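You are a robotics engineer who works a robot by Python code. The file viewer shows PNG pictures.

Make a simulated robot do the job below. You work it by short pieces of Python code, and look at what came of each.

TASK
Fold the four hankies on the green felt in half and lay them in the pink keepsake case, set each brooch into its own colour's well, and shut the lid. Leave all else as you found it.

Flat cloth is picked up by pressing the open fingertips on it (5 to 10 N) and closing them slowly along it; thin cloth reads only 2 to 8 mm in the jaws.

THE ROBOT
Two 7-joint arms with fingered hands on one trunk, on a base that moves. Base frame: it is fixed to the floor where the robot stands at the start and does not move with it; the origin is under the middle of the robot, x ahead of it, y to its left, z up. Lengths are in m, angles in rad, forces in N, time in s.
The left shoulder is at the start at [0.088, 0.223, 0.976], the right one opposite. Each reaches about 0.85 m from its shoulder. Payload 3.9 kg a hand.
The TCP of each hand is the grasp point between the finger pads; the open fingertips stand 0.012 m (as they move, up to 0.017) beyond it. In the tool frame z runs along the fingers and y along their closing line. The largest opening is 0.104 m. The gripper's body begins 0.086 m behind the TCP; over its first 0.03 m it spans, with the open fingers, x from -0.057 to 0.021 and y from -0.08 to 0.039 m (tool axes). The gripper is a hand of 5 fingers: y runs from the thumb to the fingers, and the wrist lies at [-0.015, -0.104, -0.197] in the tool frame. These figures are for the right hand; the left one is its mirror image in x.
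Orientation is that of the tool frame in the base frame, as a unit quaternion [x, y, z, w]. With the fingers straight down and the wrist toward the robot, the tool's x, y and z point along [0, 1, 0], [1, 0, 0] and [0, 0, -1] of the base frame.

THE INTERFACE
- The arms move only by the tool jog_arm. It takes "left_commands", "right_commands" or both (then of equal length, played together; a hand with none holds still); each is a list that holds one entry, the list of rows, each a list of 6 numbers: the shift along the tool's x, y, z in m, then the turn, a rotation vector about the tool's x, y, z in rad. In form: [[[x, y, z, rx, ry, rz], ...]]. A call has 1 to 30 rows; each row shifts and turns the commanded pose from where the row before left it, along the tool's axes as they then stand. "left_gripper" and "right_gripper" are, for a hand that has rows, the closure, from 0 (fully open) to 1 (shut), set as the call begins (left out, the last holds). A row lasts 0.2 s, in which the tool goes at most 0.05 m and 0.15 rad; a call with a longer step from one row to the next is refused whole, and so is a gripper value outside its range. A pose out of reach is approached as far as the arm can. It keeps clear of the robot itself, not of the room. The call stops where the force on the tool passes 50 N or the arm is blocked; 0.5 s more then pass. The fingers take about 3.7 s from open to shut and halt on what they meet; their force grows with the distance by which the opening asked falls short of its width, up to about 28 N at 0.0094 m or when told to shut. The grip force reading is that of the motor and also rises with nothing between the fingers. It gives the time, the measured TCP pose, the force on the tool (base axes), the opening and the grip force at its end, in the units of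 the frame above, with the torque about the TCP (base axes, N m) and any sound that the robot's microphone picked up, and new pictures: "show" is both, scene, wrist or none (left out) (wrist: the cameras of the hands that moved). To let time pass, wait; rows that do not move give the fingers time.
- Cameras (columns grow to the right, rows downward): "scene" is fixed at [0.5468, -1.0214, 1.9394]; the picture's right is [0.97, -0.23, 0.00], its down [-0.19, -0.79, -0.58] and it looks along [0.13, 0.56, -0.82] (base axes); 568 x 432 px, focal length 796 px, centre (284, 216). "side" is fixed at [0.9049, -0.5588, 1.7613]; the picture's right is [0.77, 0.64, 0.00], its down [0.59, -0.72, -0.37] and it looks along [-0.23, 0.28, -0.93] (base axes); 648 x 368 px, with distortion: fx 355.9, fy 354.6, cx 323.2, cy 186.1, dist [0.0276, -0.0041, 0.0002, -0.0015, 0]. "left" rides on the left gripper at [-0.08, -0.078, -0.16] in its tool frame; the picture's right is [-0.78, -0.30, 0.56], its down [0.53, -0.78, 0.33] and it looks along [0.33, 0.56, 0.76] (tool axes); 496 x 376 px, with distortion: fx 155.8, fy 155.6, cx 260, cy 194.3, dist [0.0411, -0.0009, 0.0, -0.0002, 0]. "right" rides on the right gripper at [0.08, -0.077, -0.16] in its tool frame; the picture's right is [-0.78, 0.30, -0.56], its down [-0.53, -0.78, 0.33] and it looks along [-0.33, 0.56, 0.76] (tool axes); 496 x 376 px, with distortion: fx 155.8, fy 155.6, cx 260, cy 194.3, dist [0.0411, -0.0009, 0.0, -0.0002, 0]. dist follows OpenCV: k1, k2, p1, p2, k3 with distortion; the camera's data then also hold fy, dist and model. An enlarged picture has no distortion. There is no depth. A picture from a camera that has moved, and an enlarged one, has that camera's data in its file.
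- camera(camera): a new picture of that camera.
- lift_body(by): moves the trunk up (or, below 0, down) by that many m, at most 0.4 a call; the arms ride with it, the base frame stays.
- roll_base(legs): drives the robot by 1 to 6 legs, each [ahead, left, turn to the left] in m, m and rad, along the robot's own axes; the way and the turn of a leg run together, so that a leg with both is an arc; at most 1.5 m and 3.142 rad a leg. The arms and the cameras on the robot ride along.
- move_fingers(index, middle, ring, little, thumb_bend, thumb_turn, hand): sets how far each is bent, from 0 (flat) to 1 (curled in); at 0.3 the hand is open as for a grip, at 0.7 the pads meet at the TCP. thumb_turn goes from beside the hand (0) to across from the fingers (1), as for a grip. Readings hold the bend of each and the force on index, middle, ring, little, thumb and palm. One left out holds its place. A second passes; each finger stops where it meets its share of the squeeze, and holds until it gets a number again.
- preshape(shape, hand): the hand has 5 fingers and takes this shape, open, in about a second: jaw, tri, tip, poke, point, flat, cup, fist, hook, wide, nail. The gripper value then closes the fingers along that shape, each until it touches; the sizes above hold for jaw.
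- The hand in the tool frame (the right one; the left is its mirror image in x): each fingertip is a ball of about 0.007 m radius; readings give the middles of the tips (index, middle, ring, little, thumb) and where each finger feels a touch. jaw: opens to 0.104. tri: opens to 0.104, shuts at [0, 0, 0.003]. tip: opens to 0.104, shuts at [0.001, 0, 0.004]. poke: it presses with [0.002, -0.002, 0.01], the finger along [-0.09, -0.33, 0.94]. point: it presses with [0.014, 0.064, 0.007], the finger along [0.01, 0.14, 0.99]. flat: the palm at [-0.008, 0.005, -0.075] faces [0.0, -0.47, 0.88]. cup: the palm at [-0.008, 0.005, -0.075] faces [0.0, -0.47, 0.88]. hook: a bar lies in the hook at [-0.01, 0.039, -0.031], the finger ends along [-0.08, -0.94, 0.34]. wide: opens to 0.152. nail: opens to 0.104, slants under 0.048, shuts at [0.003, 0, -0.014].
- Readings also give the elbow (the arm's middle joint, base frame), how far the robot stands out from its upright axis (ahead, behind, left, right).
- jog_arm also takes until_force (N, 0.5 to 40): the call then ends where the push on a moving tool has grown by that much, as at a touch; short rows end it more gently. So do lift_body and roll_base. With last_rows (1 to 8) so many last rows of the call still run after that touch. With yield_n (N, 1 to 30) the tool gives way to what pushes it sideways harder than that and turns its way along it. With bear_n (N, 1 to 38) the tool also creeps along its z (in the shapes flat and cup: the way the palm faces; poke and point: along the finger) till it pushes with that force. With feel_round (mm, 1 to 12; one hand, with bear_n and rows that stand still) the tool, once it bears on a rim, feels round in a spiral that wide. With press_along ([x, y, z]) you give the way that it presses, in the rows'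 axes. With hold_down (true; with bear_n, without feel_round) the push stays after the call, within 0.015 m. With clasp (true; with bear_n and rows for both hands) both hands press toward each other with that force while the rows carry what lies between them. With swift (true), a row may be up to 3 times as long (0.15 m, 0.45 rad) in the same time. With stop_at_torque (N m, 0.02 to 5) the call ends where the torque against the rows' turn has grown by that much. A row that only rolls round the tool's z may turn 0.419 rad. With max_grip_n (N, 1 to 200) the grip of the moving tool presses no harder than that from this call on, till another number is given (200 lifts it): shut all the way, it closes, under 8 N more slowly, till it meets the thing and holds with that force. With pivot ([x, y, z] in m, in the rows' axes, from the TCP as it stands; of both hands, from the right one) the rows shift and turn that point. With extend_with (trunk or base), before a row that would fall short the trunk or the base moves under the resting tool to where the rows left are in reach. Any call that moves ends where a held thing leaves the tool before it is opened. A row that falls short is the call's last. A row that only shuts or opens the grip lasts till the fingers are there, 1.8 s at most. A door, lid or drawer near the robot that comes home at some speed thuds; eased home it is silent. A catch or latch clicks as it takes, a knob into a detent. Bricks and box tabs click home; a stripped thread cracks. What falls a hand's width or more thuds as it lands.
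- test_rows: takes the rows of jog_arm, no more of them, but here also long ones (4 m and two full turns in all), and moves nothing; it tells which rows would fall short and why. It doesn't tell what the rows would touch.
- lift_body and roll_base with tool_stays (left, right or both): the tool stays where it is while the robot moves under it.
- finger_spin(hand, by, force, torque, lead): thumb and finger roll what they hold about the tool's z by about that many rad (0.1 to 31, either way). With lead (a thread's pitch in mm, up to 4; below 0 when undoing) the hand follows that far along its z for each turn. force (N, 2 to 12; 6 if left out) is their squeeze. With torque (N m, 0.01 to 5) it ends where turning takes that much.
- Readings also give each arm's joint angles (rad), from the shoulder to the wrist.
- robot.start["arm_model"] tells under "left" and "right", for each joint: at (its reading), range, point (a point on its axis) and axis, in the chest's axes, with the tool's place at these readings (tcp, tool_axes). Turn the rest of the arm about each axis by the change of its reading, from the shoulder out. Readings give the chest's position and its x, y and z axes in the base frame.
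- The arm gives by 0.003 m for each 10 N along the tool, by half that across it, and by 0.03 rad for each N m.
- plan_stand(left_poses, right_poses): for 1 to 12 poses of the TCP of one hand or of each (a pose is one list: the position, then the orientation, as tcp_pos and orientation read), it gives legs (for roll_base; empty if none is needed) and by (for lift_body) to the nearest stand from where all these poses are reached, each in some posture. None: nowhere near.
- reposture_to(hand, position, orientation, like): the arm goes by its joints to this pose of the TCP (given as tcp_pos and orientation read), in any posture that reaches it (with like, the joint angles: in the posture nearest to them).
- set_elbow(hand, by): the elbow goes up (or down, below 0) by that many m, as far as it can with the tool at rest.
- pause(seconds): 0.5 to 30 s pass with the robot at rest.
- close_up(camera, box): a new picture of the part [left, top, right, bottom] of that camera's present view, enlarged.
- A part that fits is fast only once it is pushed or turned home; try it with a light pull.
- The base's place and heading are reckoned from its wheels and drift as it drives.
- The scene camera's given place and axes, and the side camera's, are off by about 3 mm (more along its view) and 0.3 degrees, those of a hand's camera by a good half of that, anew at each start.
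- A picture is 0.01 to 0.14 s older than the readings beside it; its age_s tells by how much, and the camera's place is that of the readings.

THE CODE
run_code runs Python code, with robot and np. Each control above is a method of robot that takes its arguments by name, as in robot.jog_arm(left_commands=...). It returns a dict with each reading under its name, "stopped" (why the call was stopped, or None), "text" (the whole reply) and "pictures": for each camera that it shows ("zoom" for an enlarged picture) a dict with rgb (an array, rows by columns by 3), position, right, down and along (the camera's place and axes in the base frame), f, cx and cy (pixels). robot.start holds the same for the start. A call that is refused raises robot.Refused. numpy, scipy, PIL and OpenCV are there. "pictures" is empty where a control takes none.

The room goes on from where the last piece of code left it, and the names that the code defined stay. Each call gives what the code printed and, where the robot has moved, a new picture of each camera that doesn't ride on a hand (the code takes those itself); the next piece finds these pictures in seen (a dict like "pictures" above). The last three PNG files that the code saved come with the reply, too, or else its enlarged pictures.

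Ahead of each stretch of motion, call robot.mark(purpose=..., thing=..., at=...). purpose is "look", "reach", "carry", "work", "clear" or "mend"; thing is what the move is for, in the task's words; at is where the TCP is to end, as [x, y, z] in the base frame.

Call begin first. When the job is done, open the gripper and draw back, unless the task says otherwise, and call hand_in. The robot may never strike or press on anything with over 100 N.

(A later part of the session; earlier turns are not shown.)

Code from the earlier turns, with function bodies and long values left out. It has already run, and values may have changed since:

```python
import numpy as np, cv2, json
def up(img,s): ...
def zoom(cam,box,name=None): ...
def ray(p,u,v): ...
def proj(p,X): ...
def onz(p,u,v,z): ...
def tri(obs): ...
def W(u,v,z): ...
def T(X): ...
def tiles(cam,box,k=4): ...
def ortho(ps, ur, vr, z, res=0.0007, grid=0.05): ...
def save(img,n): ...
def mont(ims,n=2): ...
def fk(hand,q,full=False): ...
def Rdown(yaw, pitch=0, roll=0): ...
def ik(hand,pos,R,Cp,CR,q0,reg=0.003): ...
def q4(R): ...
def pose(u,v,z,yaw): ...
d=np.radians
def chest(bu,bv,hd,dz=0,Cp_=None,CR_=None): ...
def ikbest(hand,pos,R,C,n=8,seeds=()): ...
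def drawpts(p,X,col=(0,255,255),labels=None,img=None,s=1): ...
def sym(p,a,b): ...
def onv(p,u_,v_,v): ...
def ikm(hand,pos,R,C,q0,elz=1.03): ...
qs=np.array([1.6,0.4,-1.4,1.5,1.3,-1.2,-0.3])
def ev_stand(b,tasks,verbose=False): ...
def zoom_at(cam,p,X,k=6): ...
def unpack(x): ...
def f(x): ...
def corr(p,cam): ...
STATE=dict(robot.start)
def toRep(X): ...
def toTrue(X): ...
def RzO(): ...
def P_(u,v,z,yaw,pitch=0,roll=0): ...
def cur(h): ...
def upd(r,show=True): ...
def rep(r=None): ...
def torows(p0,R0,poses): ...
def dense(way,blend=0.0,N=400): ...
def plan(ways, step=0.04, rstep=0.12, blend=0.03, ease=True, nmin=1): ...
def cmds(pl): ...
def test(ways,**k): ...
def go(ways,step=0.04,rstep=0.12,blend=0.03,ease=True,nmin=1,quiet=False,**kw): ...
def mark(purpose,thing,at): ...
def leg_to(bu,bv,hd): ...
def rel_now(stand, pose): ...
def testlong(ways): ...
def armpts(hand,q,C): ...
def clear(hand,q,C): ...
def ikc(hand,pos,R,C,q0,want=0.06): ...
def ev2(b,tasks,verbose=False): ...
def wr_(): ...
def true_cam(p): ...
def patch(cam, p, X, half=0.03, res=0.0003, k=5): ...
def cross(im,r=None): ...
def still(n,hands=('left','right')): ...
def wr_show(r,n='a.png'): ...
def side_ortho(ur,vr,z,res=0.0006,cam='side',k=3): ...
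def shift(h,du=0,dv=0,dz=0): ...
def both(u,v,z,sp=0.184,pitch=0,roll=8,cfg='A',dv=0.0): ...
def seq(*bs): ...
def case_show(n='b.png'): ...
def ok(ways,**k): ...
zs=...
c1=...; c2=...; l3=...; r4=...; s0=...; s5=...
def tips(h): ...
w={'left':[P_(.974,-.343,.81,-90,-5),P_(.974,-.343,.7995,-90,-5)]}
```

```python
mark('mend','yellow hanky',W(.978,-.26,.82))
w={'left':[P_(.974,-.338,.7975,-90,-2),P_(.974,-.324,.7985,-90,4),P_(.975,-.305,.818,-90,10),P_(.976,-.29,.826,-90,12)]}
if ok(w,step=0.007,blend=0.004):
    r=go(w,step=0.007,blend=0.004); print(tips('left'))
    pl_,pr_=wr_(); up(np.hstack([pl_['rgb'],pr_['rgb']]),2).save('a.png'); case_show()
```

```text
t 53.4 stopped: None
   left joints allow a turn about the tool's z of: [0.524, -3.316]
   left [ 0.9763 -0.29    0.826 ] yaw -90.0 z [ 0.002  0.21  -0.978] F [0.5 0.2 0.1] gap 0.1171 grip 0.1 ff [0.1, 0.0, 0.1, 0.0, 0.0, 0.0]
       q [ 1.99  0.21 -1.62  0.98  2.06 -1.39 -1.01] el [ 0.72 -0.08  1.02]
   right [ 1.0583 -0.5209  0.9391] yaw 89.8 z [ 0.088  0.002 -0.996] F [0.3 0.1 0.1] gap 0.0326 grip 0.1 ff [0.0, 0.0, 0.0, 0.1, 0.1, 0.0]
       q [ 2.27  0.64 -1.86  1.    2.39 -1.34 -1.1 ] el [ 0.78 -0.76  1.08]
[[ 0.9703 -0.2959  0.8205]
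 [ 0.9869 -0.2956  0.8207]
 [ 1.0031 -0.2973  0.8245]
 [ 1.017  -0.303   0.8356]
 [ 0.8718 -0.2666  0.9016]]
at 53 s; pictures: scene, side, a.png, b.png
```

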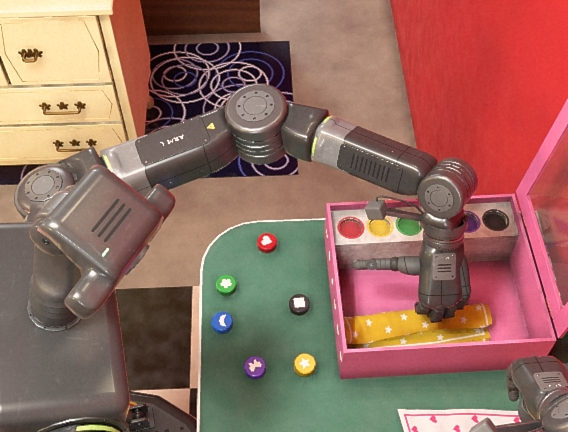

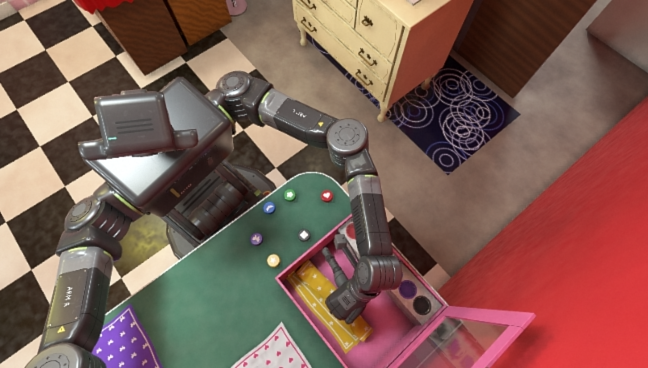

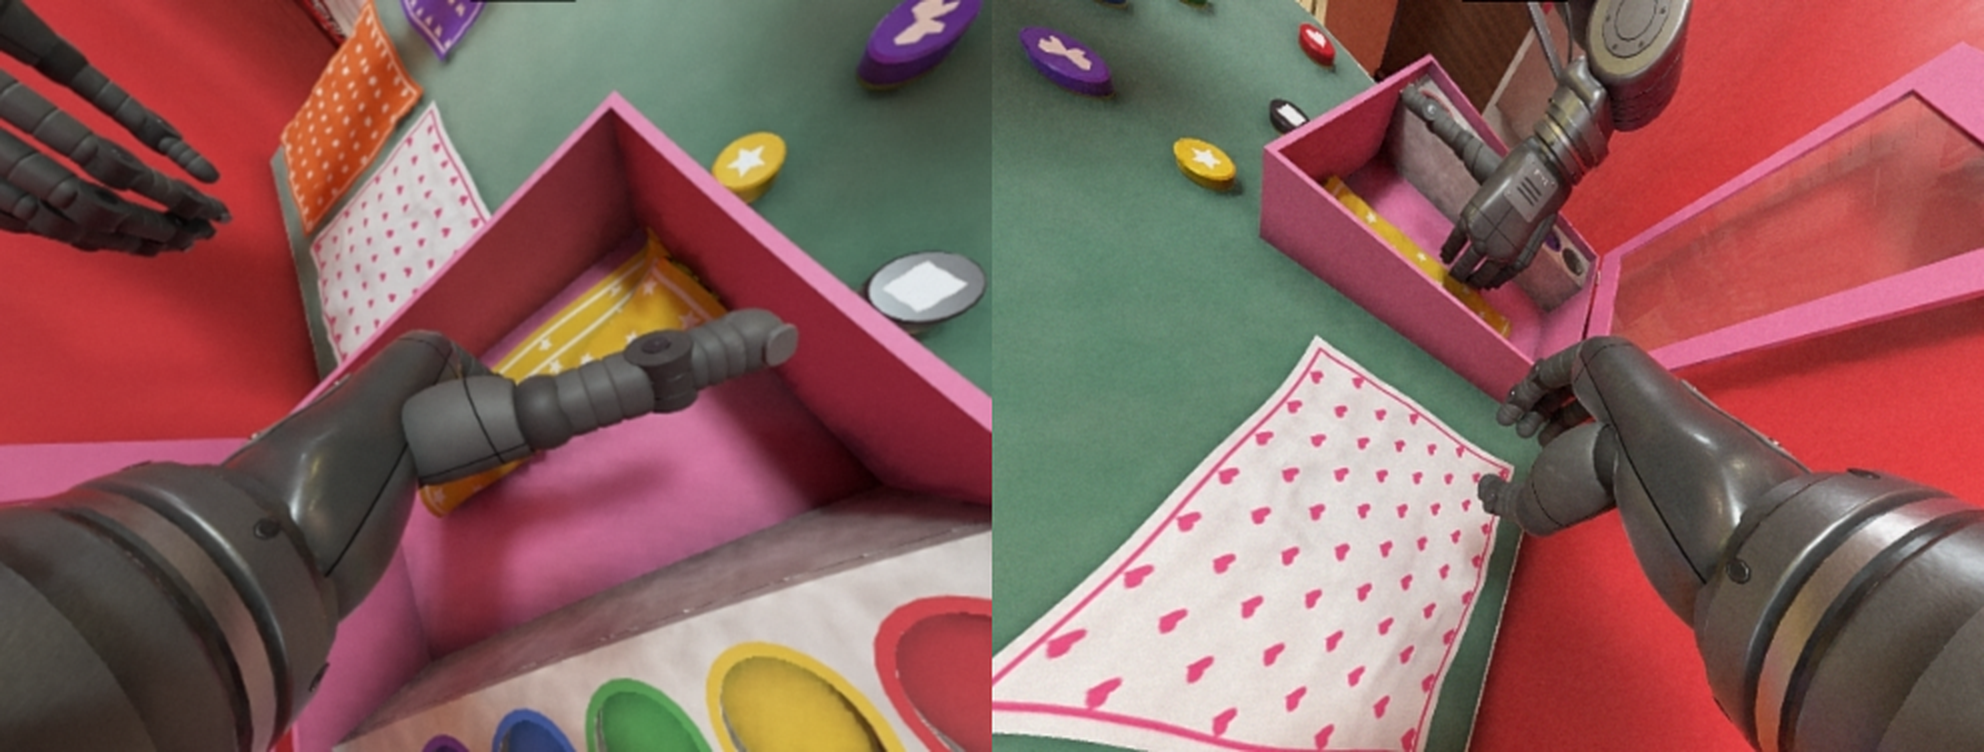

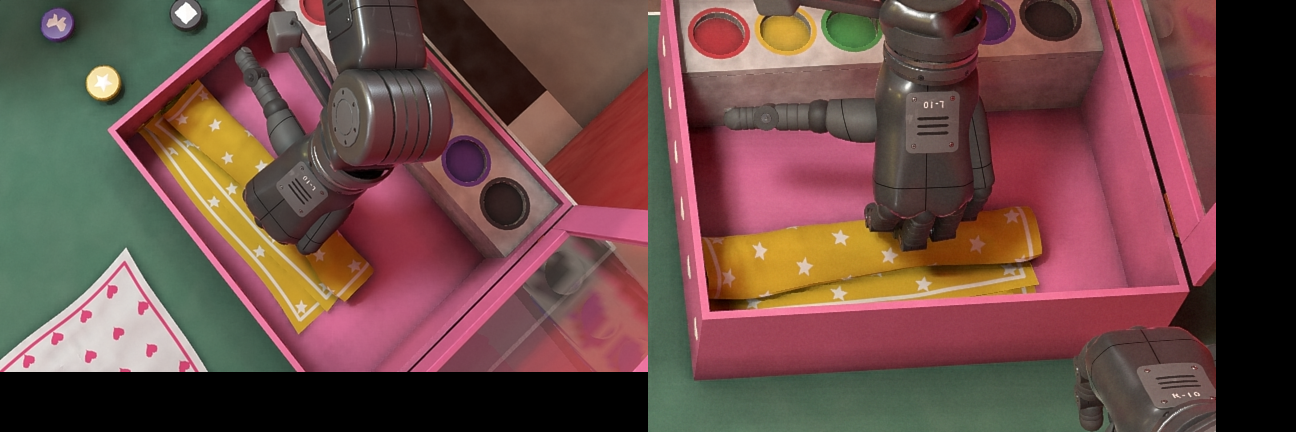

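```python
zs=[zoom('scene',[415,290,510,362]),zoom('scene',[345,295,440,367]),zoom('side',[318,305,400,352]),zoom('side',[285,258,367,305]),zoom('left',[240,110,390,220]),zoom('left',[200,215,280,275])]
save(mont([z['rgb'] for z in zs],3),'a.png')
save(np.hstack([side_ortho((0.83,1.13),(-0.4,-0.26),0.798,0.0004,'side',5),side_ortho((0.83,1.13),(-0.4,-0.26),0.798,0.0004,'scene',5)]),'b.png')
```

```text
at 53 s; pictures: a.png, b.png
```

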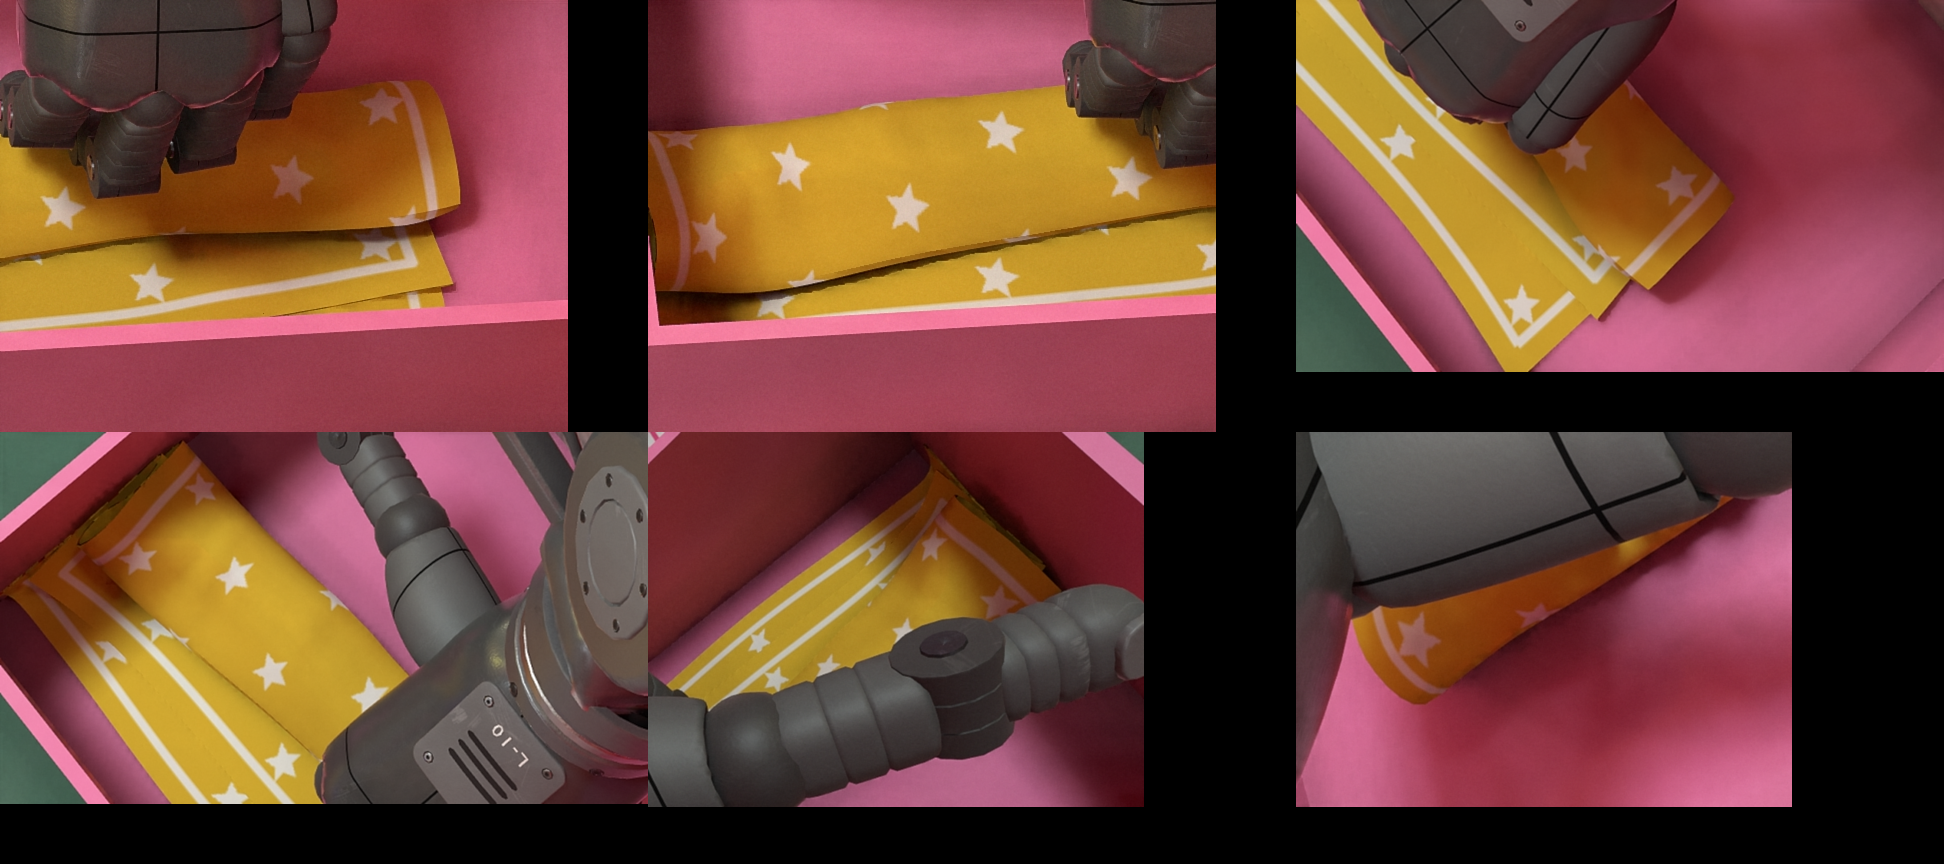

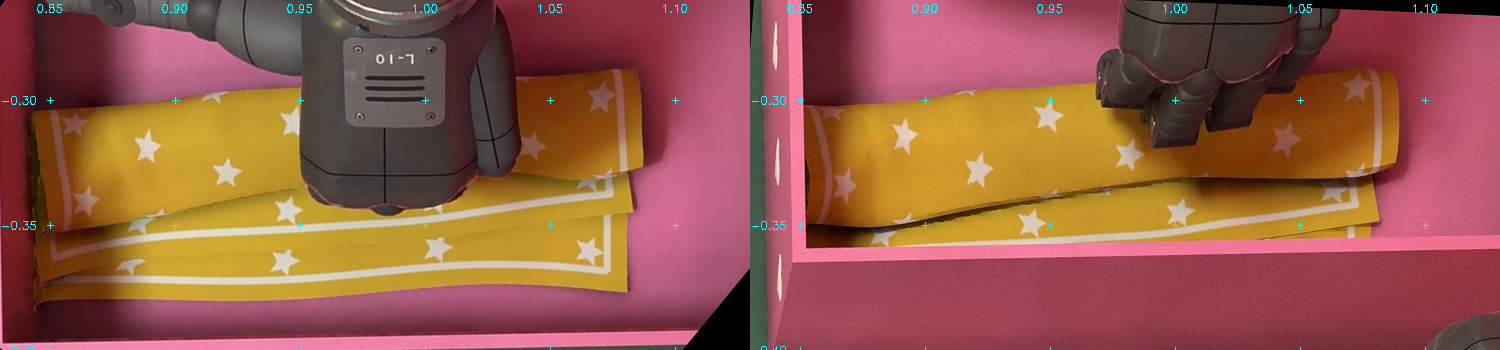

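```python
mark('mend','yellow hanky',W(1.077,-.333,.80))
w={'left':[P_(1.03,-.315,.835,-90,6,8),P_(1.076,-.333,.825,-90,2,15),P_(1.076,-.333,.804,-90,2,15)]}
if ok(w,step=0.02,rstep=0.06,blend=0.008):
    r=go(w,step=0.02,rstep=0.06,blend=0.008); print(tips('left'))
    r=go({'left':[shift('left',dz=-0.009)]},step=0.002,ease=False,until_force=1.5); print(tips('left'))
    pl_,pr_=wr_(); up(np.hstack([pl_['rgb'],pr_['rgb']]),2).save('a.png'); case_show()
```

```text
t 56.2 stopped: None
   left joints allow a turn about the tool's z of: [0.0, -0.698]
   left [ 1.0757 -0.3329  0.805 ] yaw -89.9 z [ 0.258  0.034 -0.966] F [-0.3  0.   0.2] gap 0.1171 grip 0.0 ff [0.0, 0.1, 0.0, 0.0, 0.0, 0.1]
       q [ 1.87 -0.02 -1.47  0.51  2.02 -1.23 -1.4 ] el [ 0.74 -0.15  0.99]
   right [ 1.0581 -0.5209  0.9393] yaw 89.8 z [ 0.088  0.002 -0.996] F [ 0.2 -0.1 -0.1] gap 0.0326 grip 0.0 ff [0.0, 0.0, 0.1, 0.0, 0.0, 0.1]
       q [ 2.28  0.64 -1.86  1.    2.39 -1.34 -1.1 ] el [ 0.78 -0.76  1.09]
[[ 1.071  -0.3396  0.7993]
 [ 1.087  -0.3393  0.8036]
 [ 1.1016 -0.3405  0.8116]
 [ 1.112  -0.3442  0.8267]
 [ 0.957  -0.2957  0.8463]]
t 57.7 stopped: stopped in row 5 (left hand): the force on the tool changed by as much as was asked; the commanded pose now lies on the row's line, as far along as the tool got
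   left joints allow a turn about the tool's z of: [0.0, -0.873] | stopped in row 5 (left hand): the force on the tool changed by as much as was asked; the commanded pose now lies on the row's line, as far along as the tool got
   left [ 1.0751 -0.3331  0.7998] yaw -89.9 z [ 0.258  0.032 -0.966] F [-0.3  0.3  1.6] gap 0.117 grip 0.0 ff [0.1, 0.0, 0.0, 0.0, 0.0, 0.0]
       q [ 1.86 -0.02 -1.46  0.51  2.01 -1.23 -1.4 ] el [ 0.74 -0.15  0.98]
   right [ 1.0581 -0.5209  0.9391] yaw 89.8 z [ 0.088  0.002 -0.996] F [ 0.1 -0.1 -0.1] gap 0.0326 grip 0.1 ff [0.0, 0.0, 0.1, 0.1, 0.1, 0.1]
       q [ 2.27  0.64 -1.86  1.    2.39 -1.34 -1.1 ] el [ 0.78 -0.76  1.08]
[[ 1.0704 -0.3398  0.7941]
 [ 1.0864 -0.3395  0.7985]
 [ 1.101  -0.3407  0.8065]
 [ 1.1114 -0.3444  0.8215]
 [ 0.9564 -0.2958  0.841 ]]
at 58 s; pictures: scene, side, a.png, b.png
```

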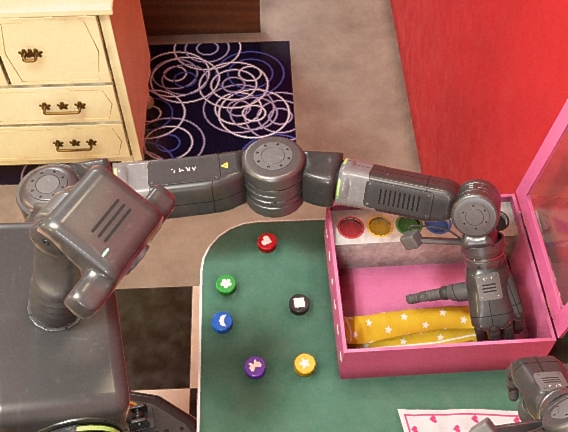

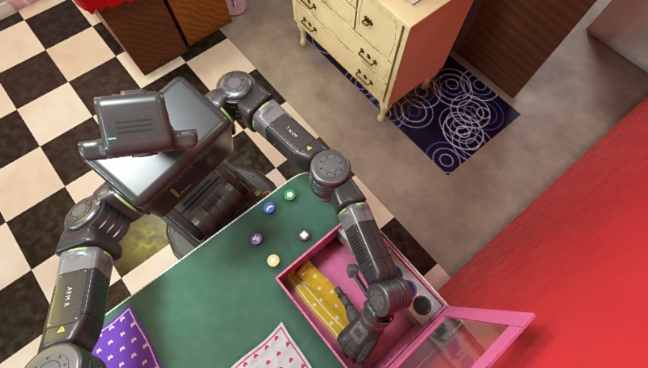

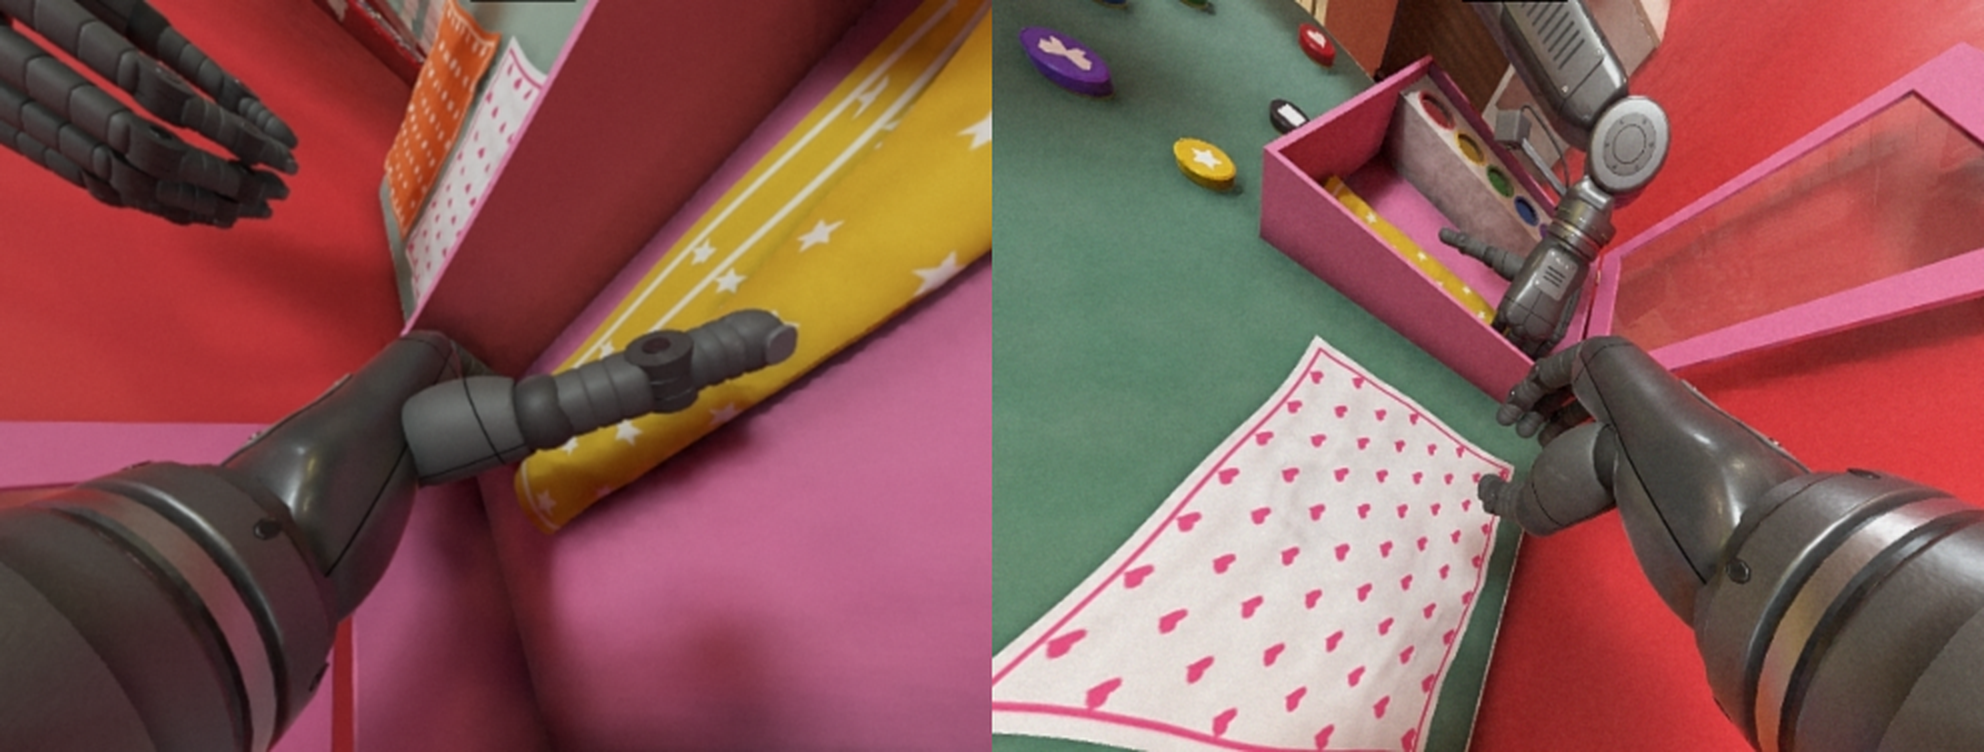

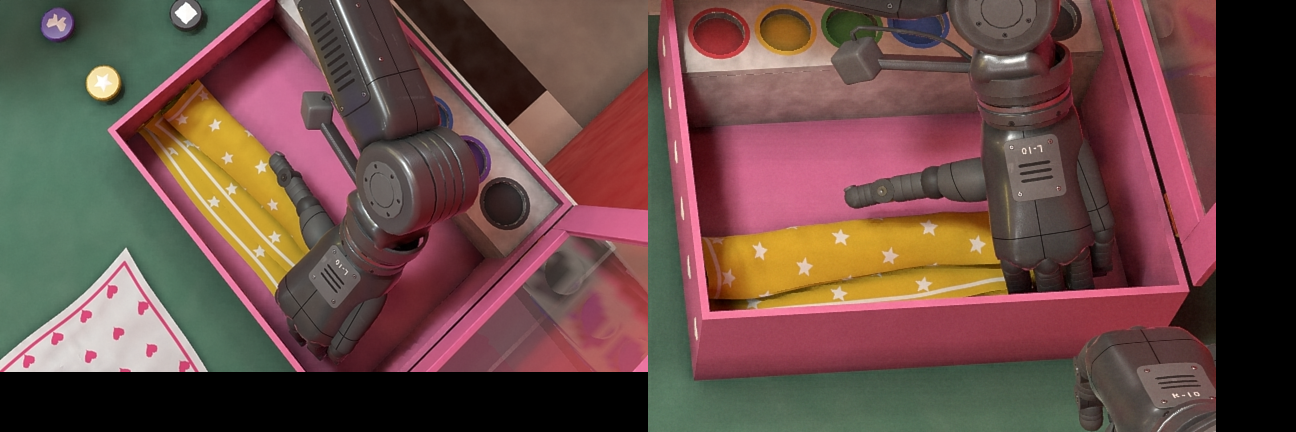

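```python
mark('mend','yellow hanky',W(1.07,-.288,.826))
w={'left':[P_(1.075,-.330,.8005,-90,3,15),P_(1.075,-.312,.8015,-90,9,15),P_(1.072,-.302,.815,-90,12,15),P_(1.070,-.29,.824,-90,12,15)]}
if ok(w,step=0.005,rstep=0.04,blend=0.003):
    r=go(w,step=0.005,rstep=0.04,blend=0.003); print(tips('left'))
    pl_,pr_=wr_(); up(np.hstack([pl_['rgb'],pr_['rgb']]),2).save('a.png'); case_show()
```

```text
t 60.4 stopped: None
   left joints allow a turn about the tool's z of: [0.0, -2.967]
   left [ 1.07   -0.2891  0.8244] yaw -90.0 z [ 0.263  0.201 -0.944] F [ 0.   0.3 -0.2] gap 0.1171 grip 0.2 ff [0.0, 0.0, 0.0, 0.0, 0.1, 0.0]
       q [ 1.94  0.02 -1.52  0.58  1.92 -1.31 -1.35] el [ 0.74 -0.14  1.01]
   right [ 1.0581 -0.5208  0.9394] yaw 89.8 z [ 0.088  0.002 -0.996] F [ 0.3 -0.1 -0.2] gap 0.0326 grip 0.1 ff [0.1, 0.0, 0.0, 0.0, 0.1, 0.0]
       q [ 2.28  0.64 -1.86  1.    2.39 -1.34 -1.1 ] el [ 0.78 -0.76  1.09]
[[ 1.0653 -0.2947  0.8176]
 [ 1.0813 -0.2952  0.822 ]
 [ 1.0958 -0.2978  0.8297]
 [ 1.1061 -0.3041  0.844 ]
 [ 0.9511 -0.2593  0.871 ]]
at 60 s; pictures: scene, side, a.png, b.png
```

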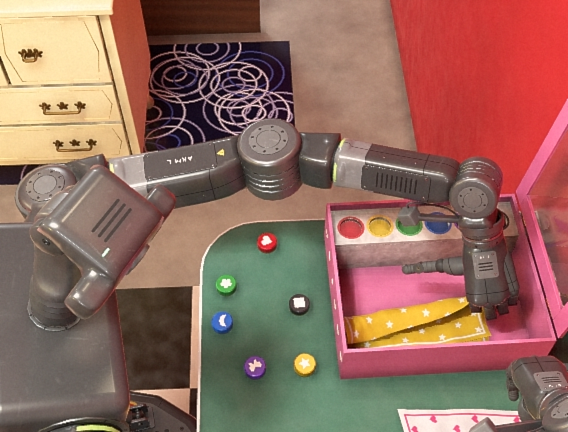

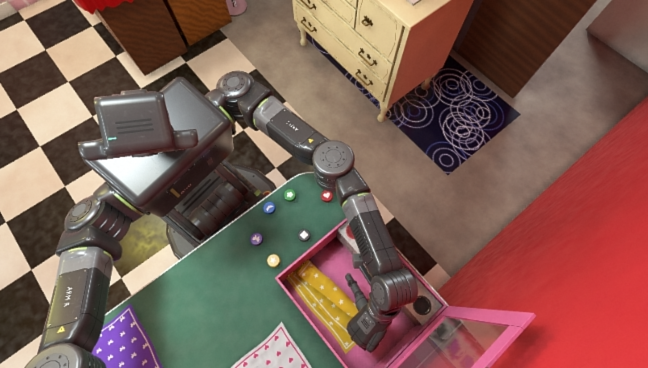

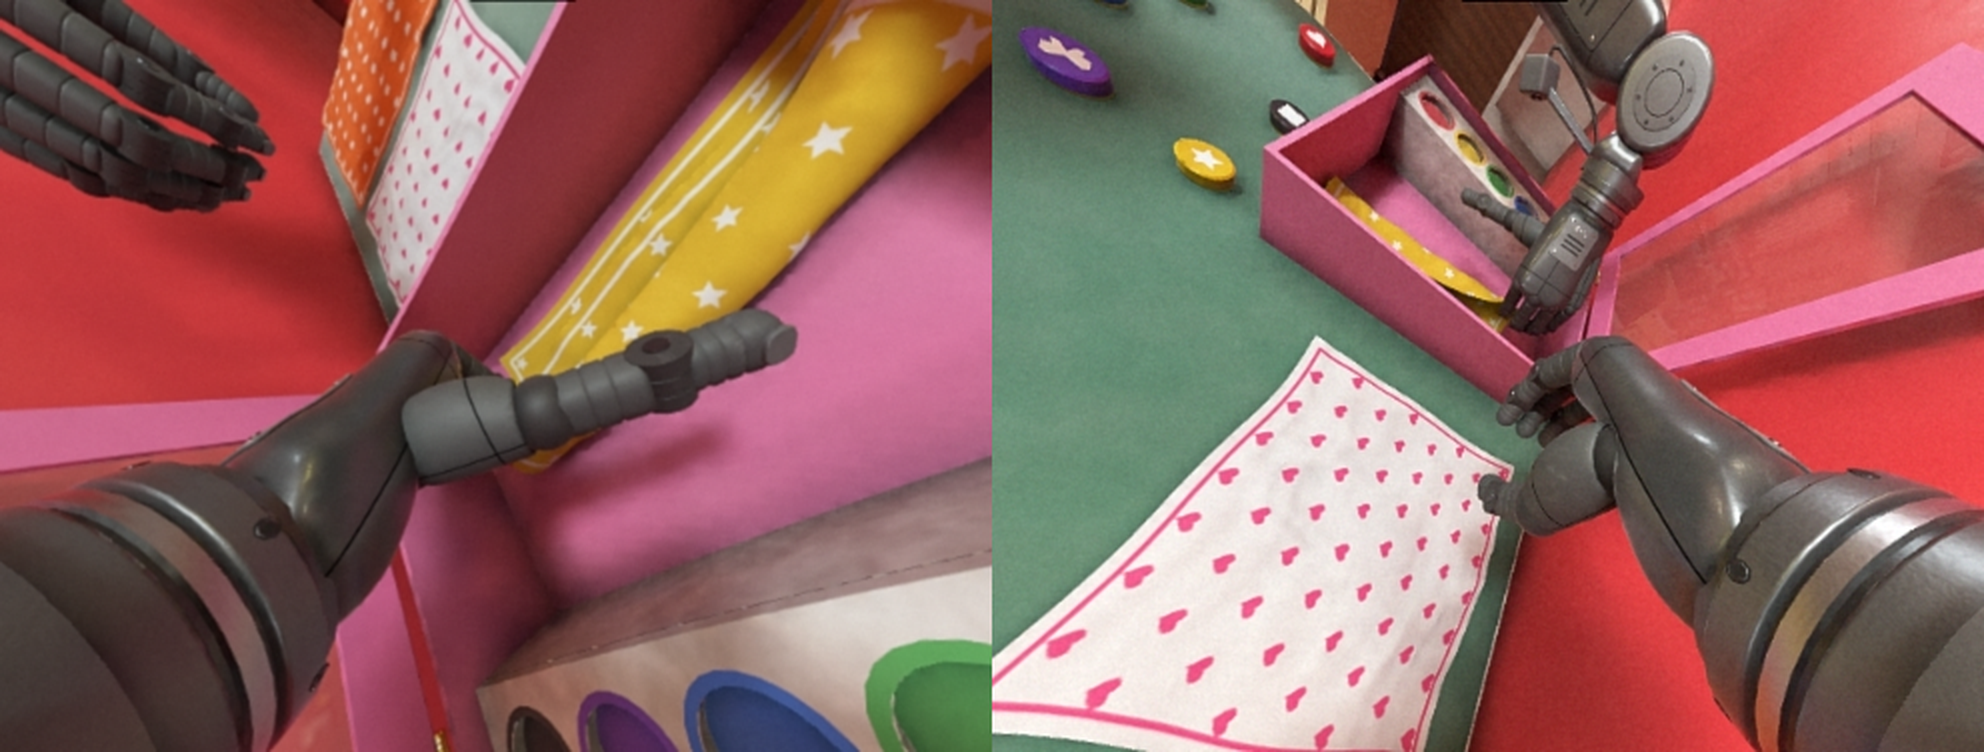

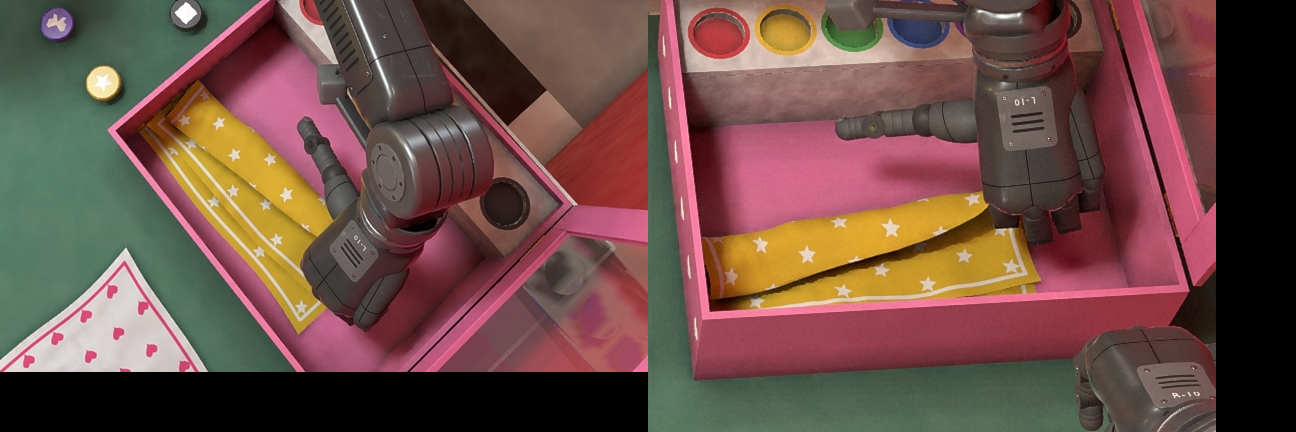

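```python
mark('mend','yellow hanky',W(.955,-.285,.822))
w={'left':[P_(1.045,-.284,.821,-90,12,11),P_(1.0,-.283,.82,-90,12,5),P_(.96,-.285,.821,-90,12,0)]}
if ok(w,step=0.012,rstep=0.04,blend=0.005):
    r=go(w,step=0.012,rstep=0.04,blend=0.005); print(tips('left'))
    pl_,pr_=wr_(); up(np.hstack([pl_['rgb'],pr_['rgb']]),2).save('a.png'); case_show()
```

```text
t 63.8 stopped: None
   left joints allow a turn about the tool's z of: [0.698, -3.316]
   left [ 0.9606 -0.2863  0.8208] yaw -89.9 z [-0.002  0.208 -0.978] F [ 0.1 -0.1  0.1] gap 0.1171 grip 0.2 ff [0.1, 0.0, 0.1, 0.0, 0.0, 0.0]
       q [ 1.95  0.27 -1.55  1.1   1.98 -1.4  -0.95] el [ 0.72 -0.06  1.01]
   right [ 1.0581 -0.5209  0.9393] yaw 89.8 z [ 0.088  0.002 -0.996] F [ 0.1 -0.1 -0.2] gap 0.0326 grip 0.1 ff [0.0, 0.0, 0.1, 0.1, 0.0, 0.0]
       q [ 2.27  0.64 -1.86  1.    2.39 -1.34 -1.1 ] el [ 0.78 -0.76  1.08]
[[ 0.9546 -0.2922  0.8154]
 [ 0.9712 -0.2918  0.8155]
 [ 0.9874 -0.2935  0.8192]
 [ 1.0014 -0.2991  0.8303]
 [ 0.8563 -0.263   0.8967]]
at 64 s; pictures: scene, side, a.png, b.png
```

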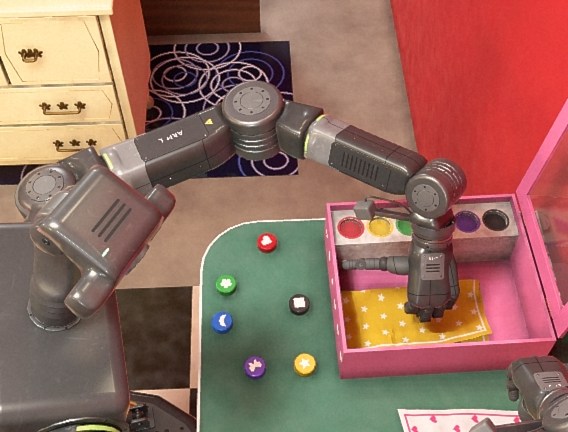

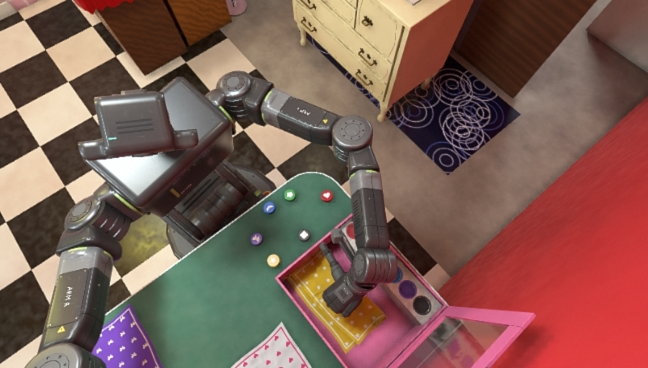

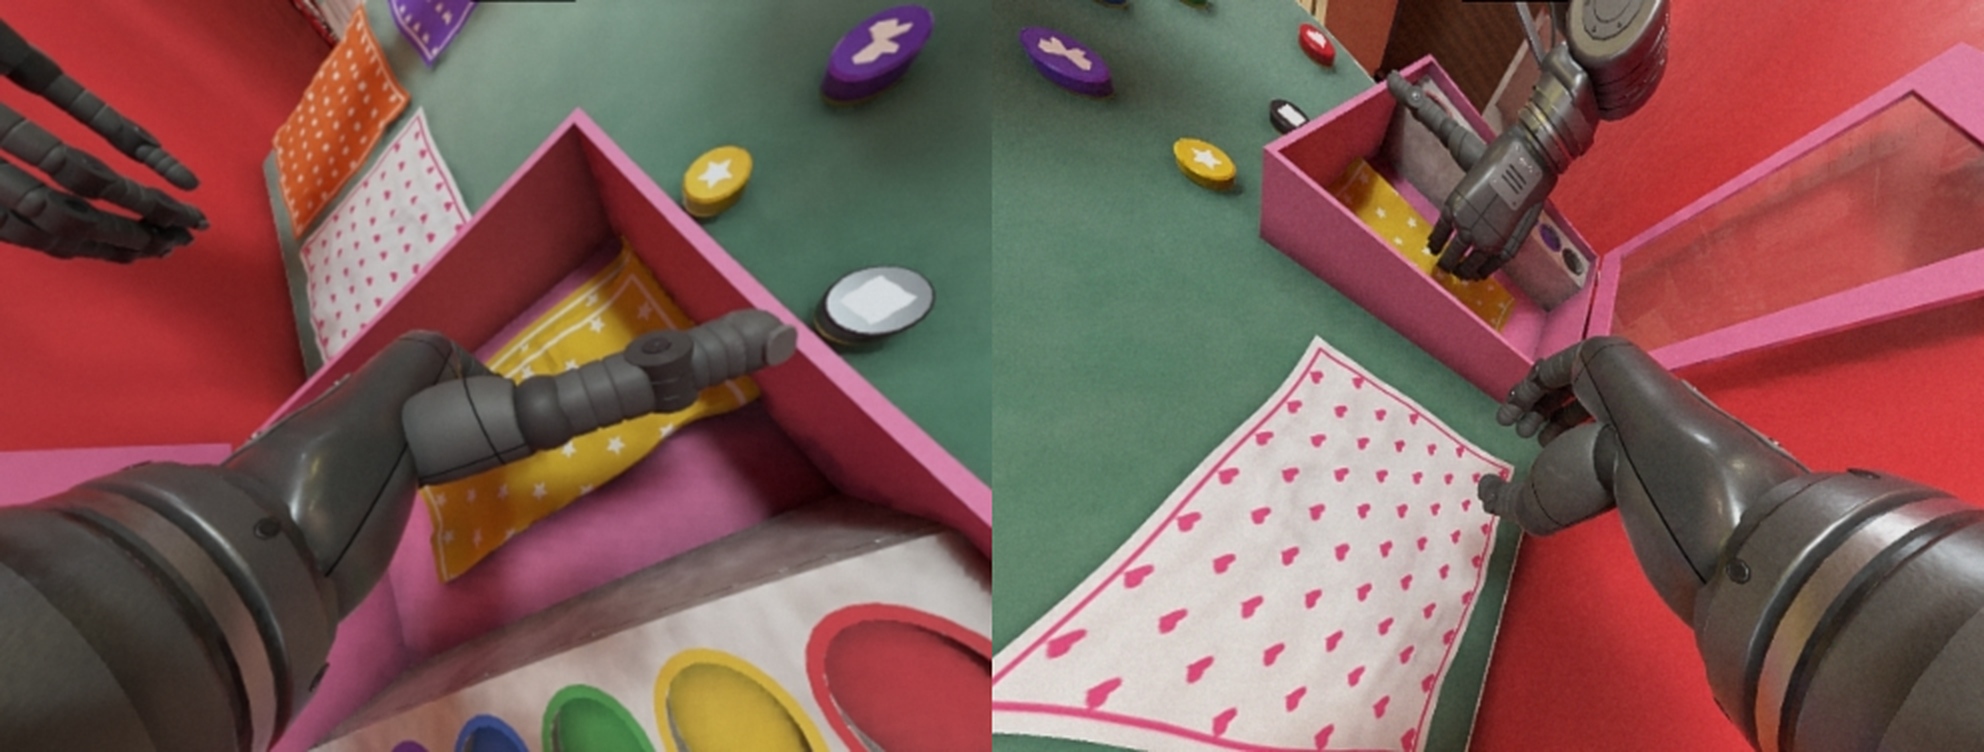

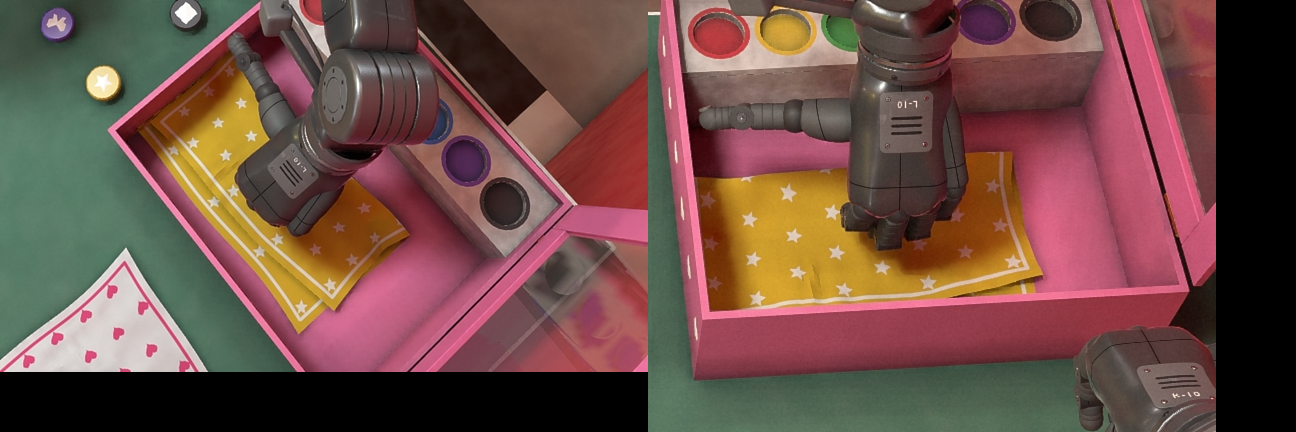

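```python
S2=(0.46,-0.44,11)
whA=[('right',(1.135,-.585,.8),90,-3),('left',(.957,-.579,.8),-90,0)]
csA=[('right',(1.08,-.265,.83),90,-8),('left',(.90,-.265,.83),-90,0)]
ev_stand(S2,whA+csA,True)
C=chest(S2[0],S2[1],d(S2[2])); q=ikm('right',W(1.135,-.585,.8),Rdown(d(90),0,d(-3)),C,qs,elz=0.98); print(clear('right',q[0],C))
Lh=rel_now(S2,P_(.957,-.579,.90,-90)); Rh=rel_now(S2,P_(1.135,-.585,.90,90,0,-3))
print(T(toTrue(Lh[0])),T(toTrue(Rh[0])))
mark('reach','white hanky',W(.957,-.579,.90))
w={'left':[P_(.962,-.29,.90,-90,8),P_(.92,-.40,.94,-90,2),P_(.885,-.50,.93,-90,0),Lh],'right':[cur('right'),cur('right'),P_(1.055,-.56,.925,90,0,-4),Rh]}
if ok(w,step=0.035,blend=0.03):
    r=go(w,step=0.035,blend=0.03,left_gripper=0.5,right_gripper=0.5,show='wrist')
    wr_show(r)
    save(np.hstack([side_ortho((0.8,1.18),(-0.43,-0.1),0.787,0.0005,'side',4),side_ortho((0.8,1.18),(-0.43,-0.1),0.787,0.0005,'scene',4)]),'c.png')
```

```text
right (1.135, -0.585, 0.8) [ 1.95  0.8  -1.69  1.1   2.23 -1.24 -1.2 ] 0.0 0.64 [ 0.86 -0.81  1.  ]
left (0.957, -0.579, 0.8) [ 1.96 -0.14 -1.65  1.19  2.03 -0.95 -0.55] 0.0 0.26 [ 0.83 -0.21  1.01]
right (1.08, -0.265, 0.83) [ 1.97  0.2  -1.61  1.1   1.9  -0.99 -0.59] 0.0 0.6 [ 0.91 -0.63  1.01]
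left (0.9, -0.265, 0.83) [ 2.01  0.78 -1.62  1.81  2.15 -1.14 -0.82] 0.0 0.7 [0.7  0.05 1.01]
[0.1689 0.2368 0.0664 0.0103]
[ 0.8709 -0.5651  0.9   ] [ 1.0489 -0.5723  0.9   ]
t 66.7 stopped: None
   left joints allow a turn about the tool's z of: [0.524, -1.222] | right joints allow a turn about the tool's z of: [2.094, -0.698]
   left [ 0.87   -0.5644  0.9001] yaw -90.1 z [-0.006  0.001 -1.   ] F [0.3 0.5 0. ] gap 0.0522 grip 0.0 ff [0.0, 0.0, 0.0, 0.0, 0.0, 0.1]
       q [ 2.09 -0.15 -1.48  1.14  2.06 -1.13 -0.49] el [ 0.74 -0.2   1.05]
   right [ 1.049  -0.572   0.8997] yaw 89.9 z [ 0.05   0.001 -0.999] F [ 0.2  0.  -0.1] gap 0.0522 grip 0.0 ff [0.0, 0.0, 0.0, 0.0, 0.0, 0.0]
       q [ 2.22  0.77 -1.85  1.06  2.37 -1.35 -1.15] el [ 0.77 -0.79  1.06]
at 67 s; pictures: scene, side, a.png, c.png
```

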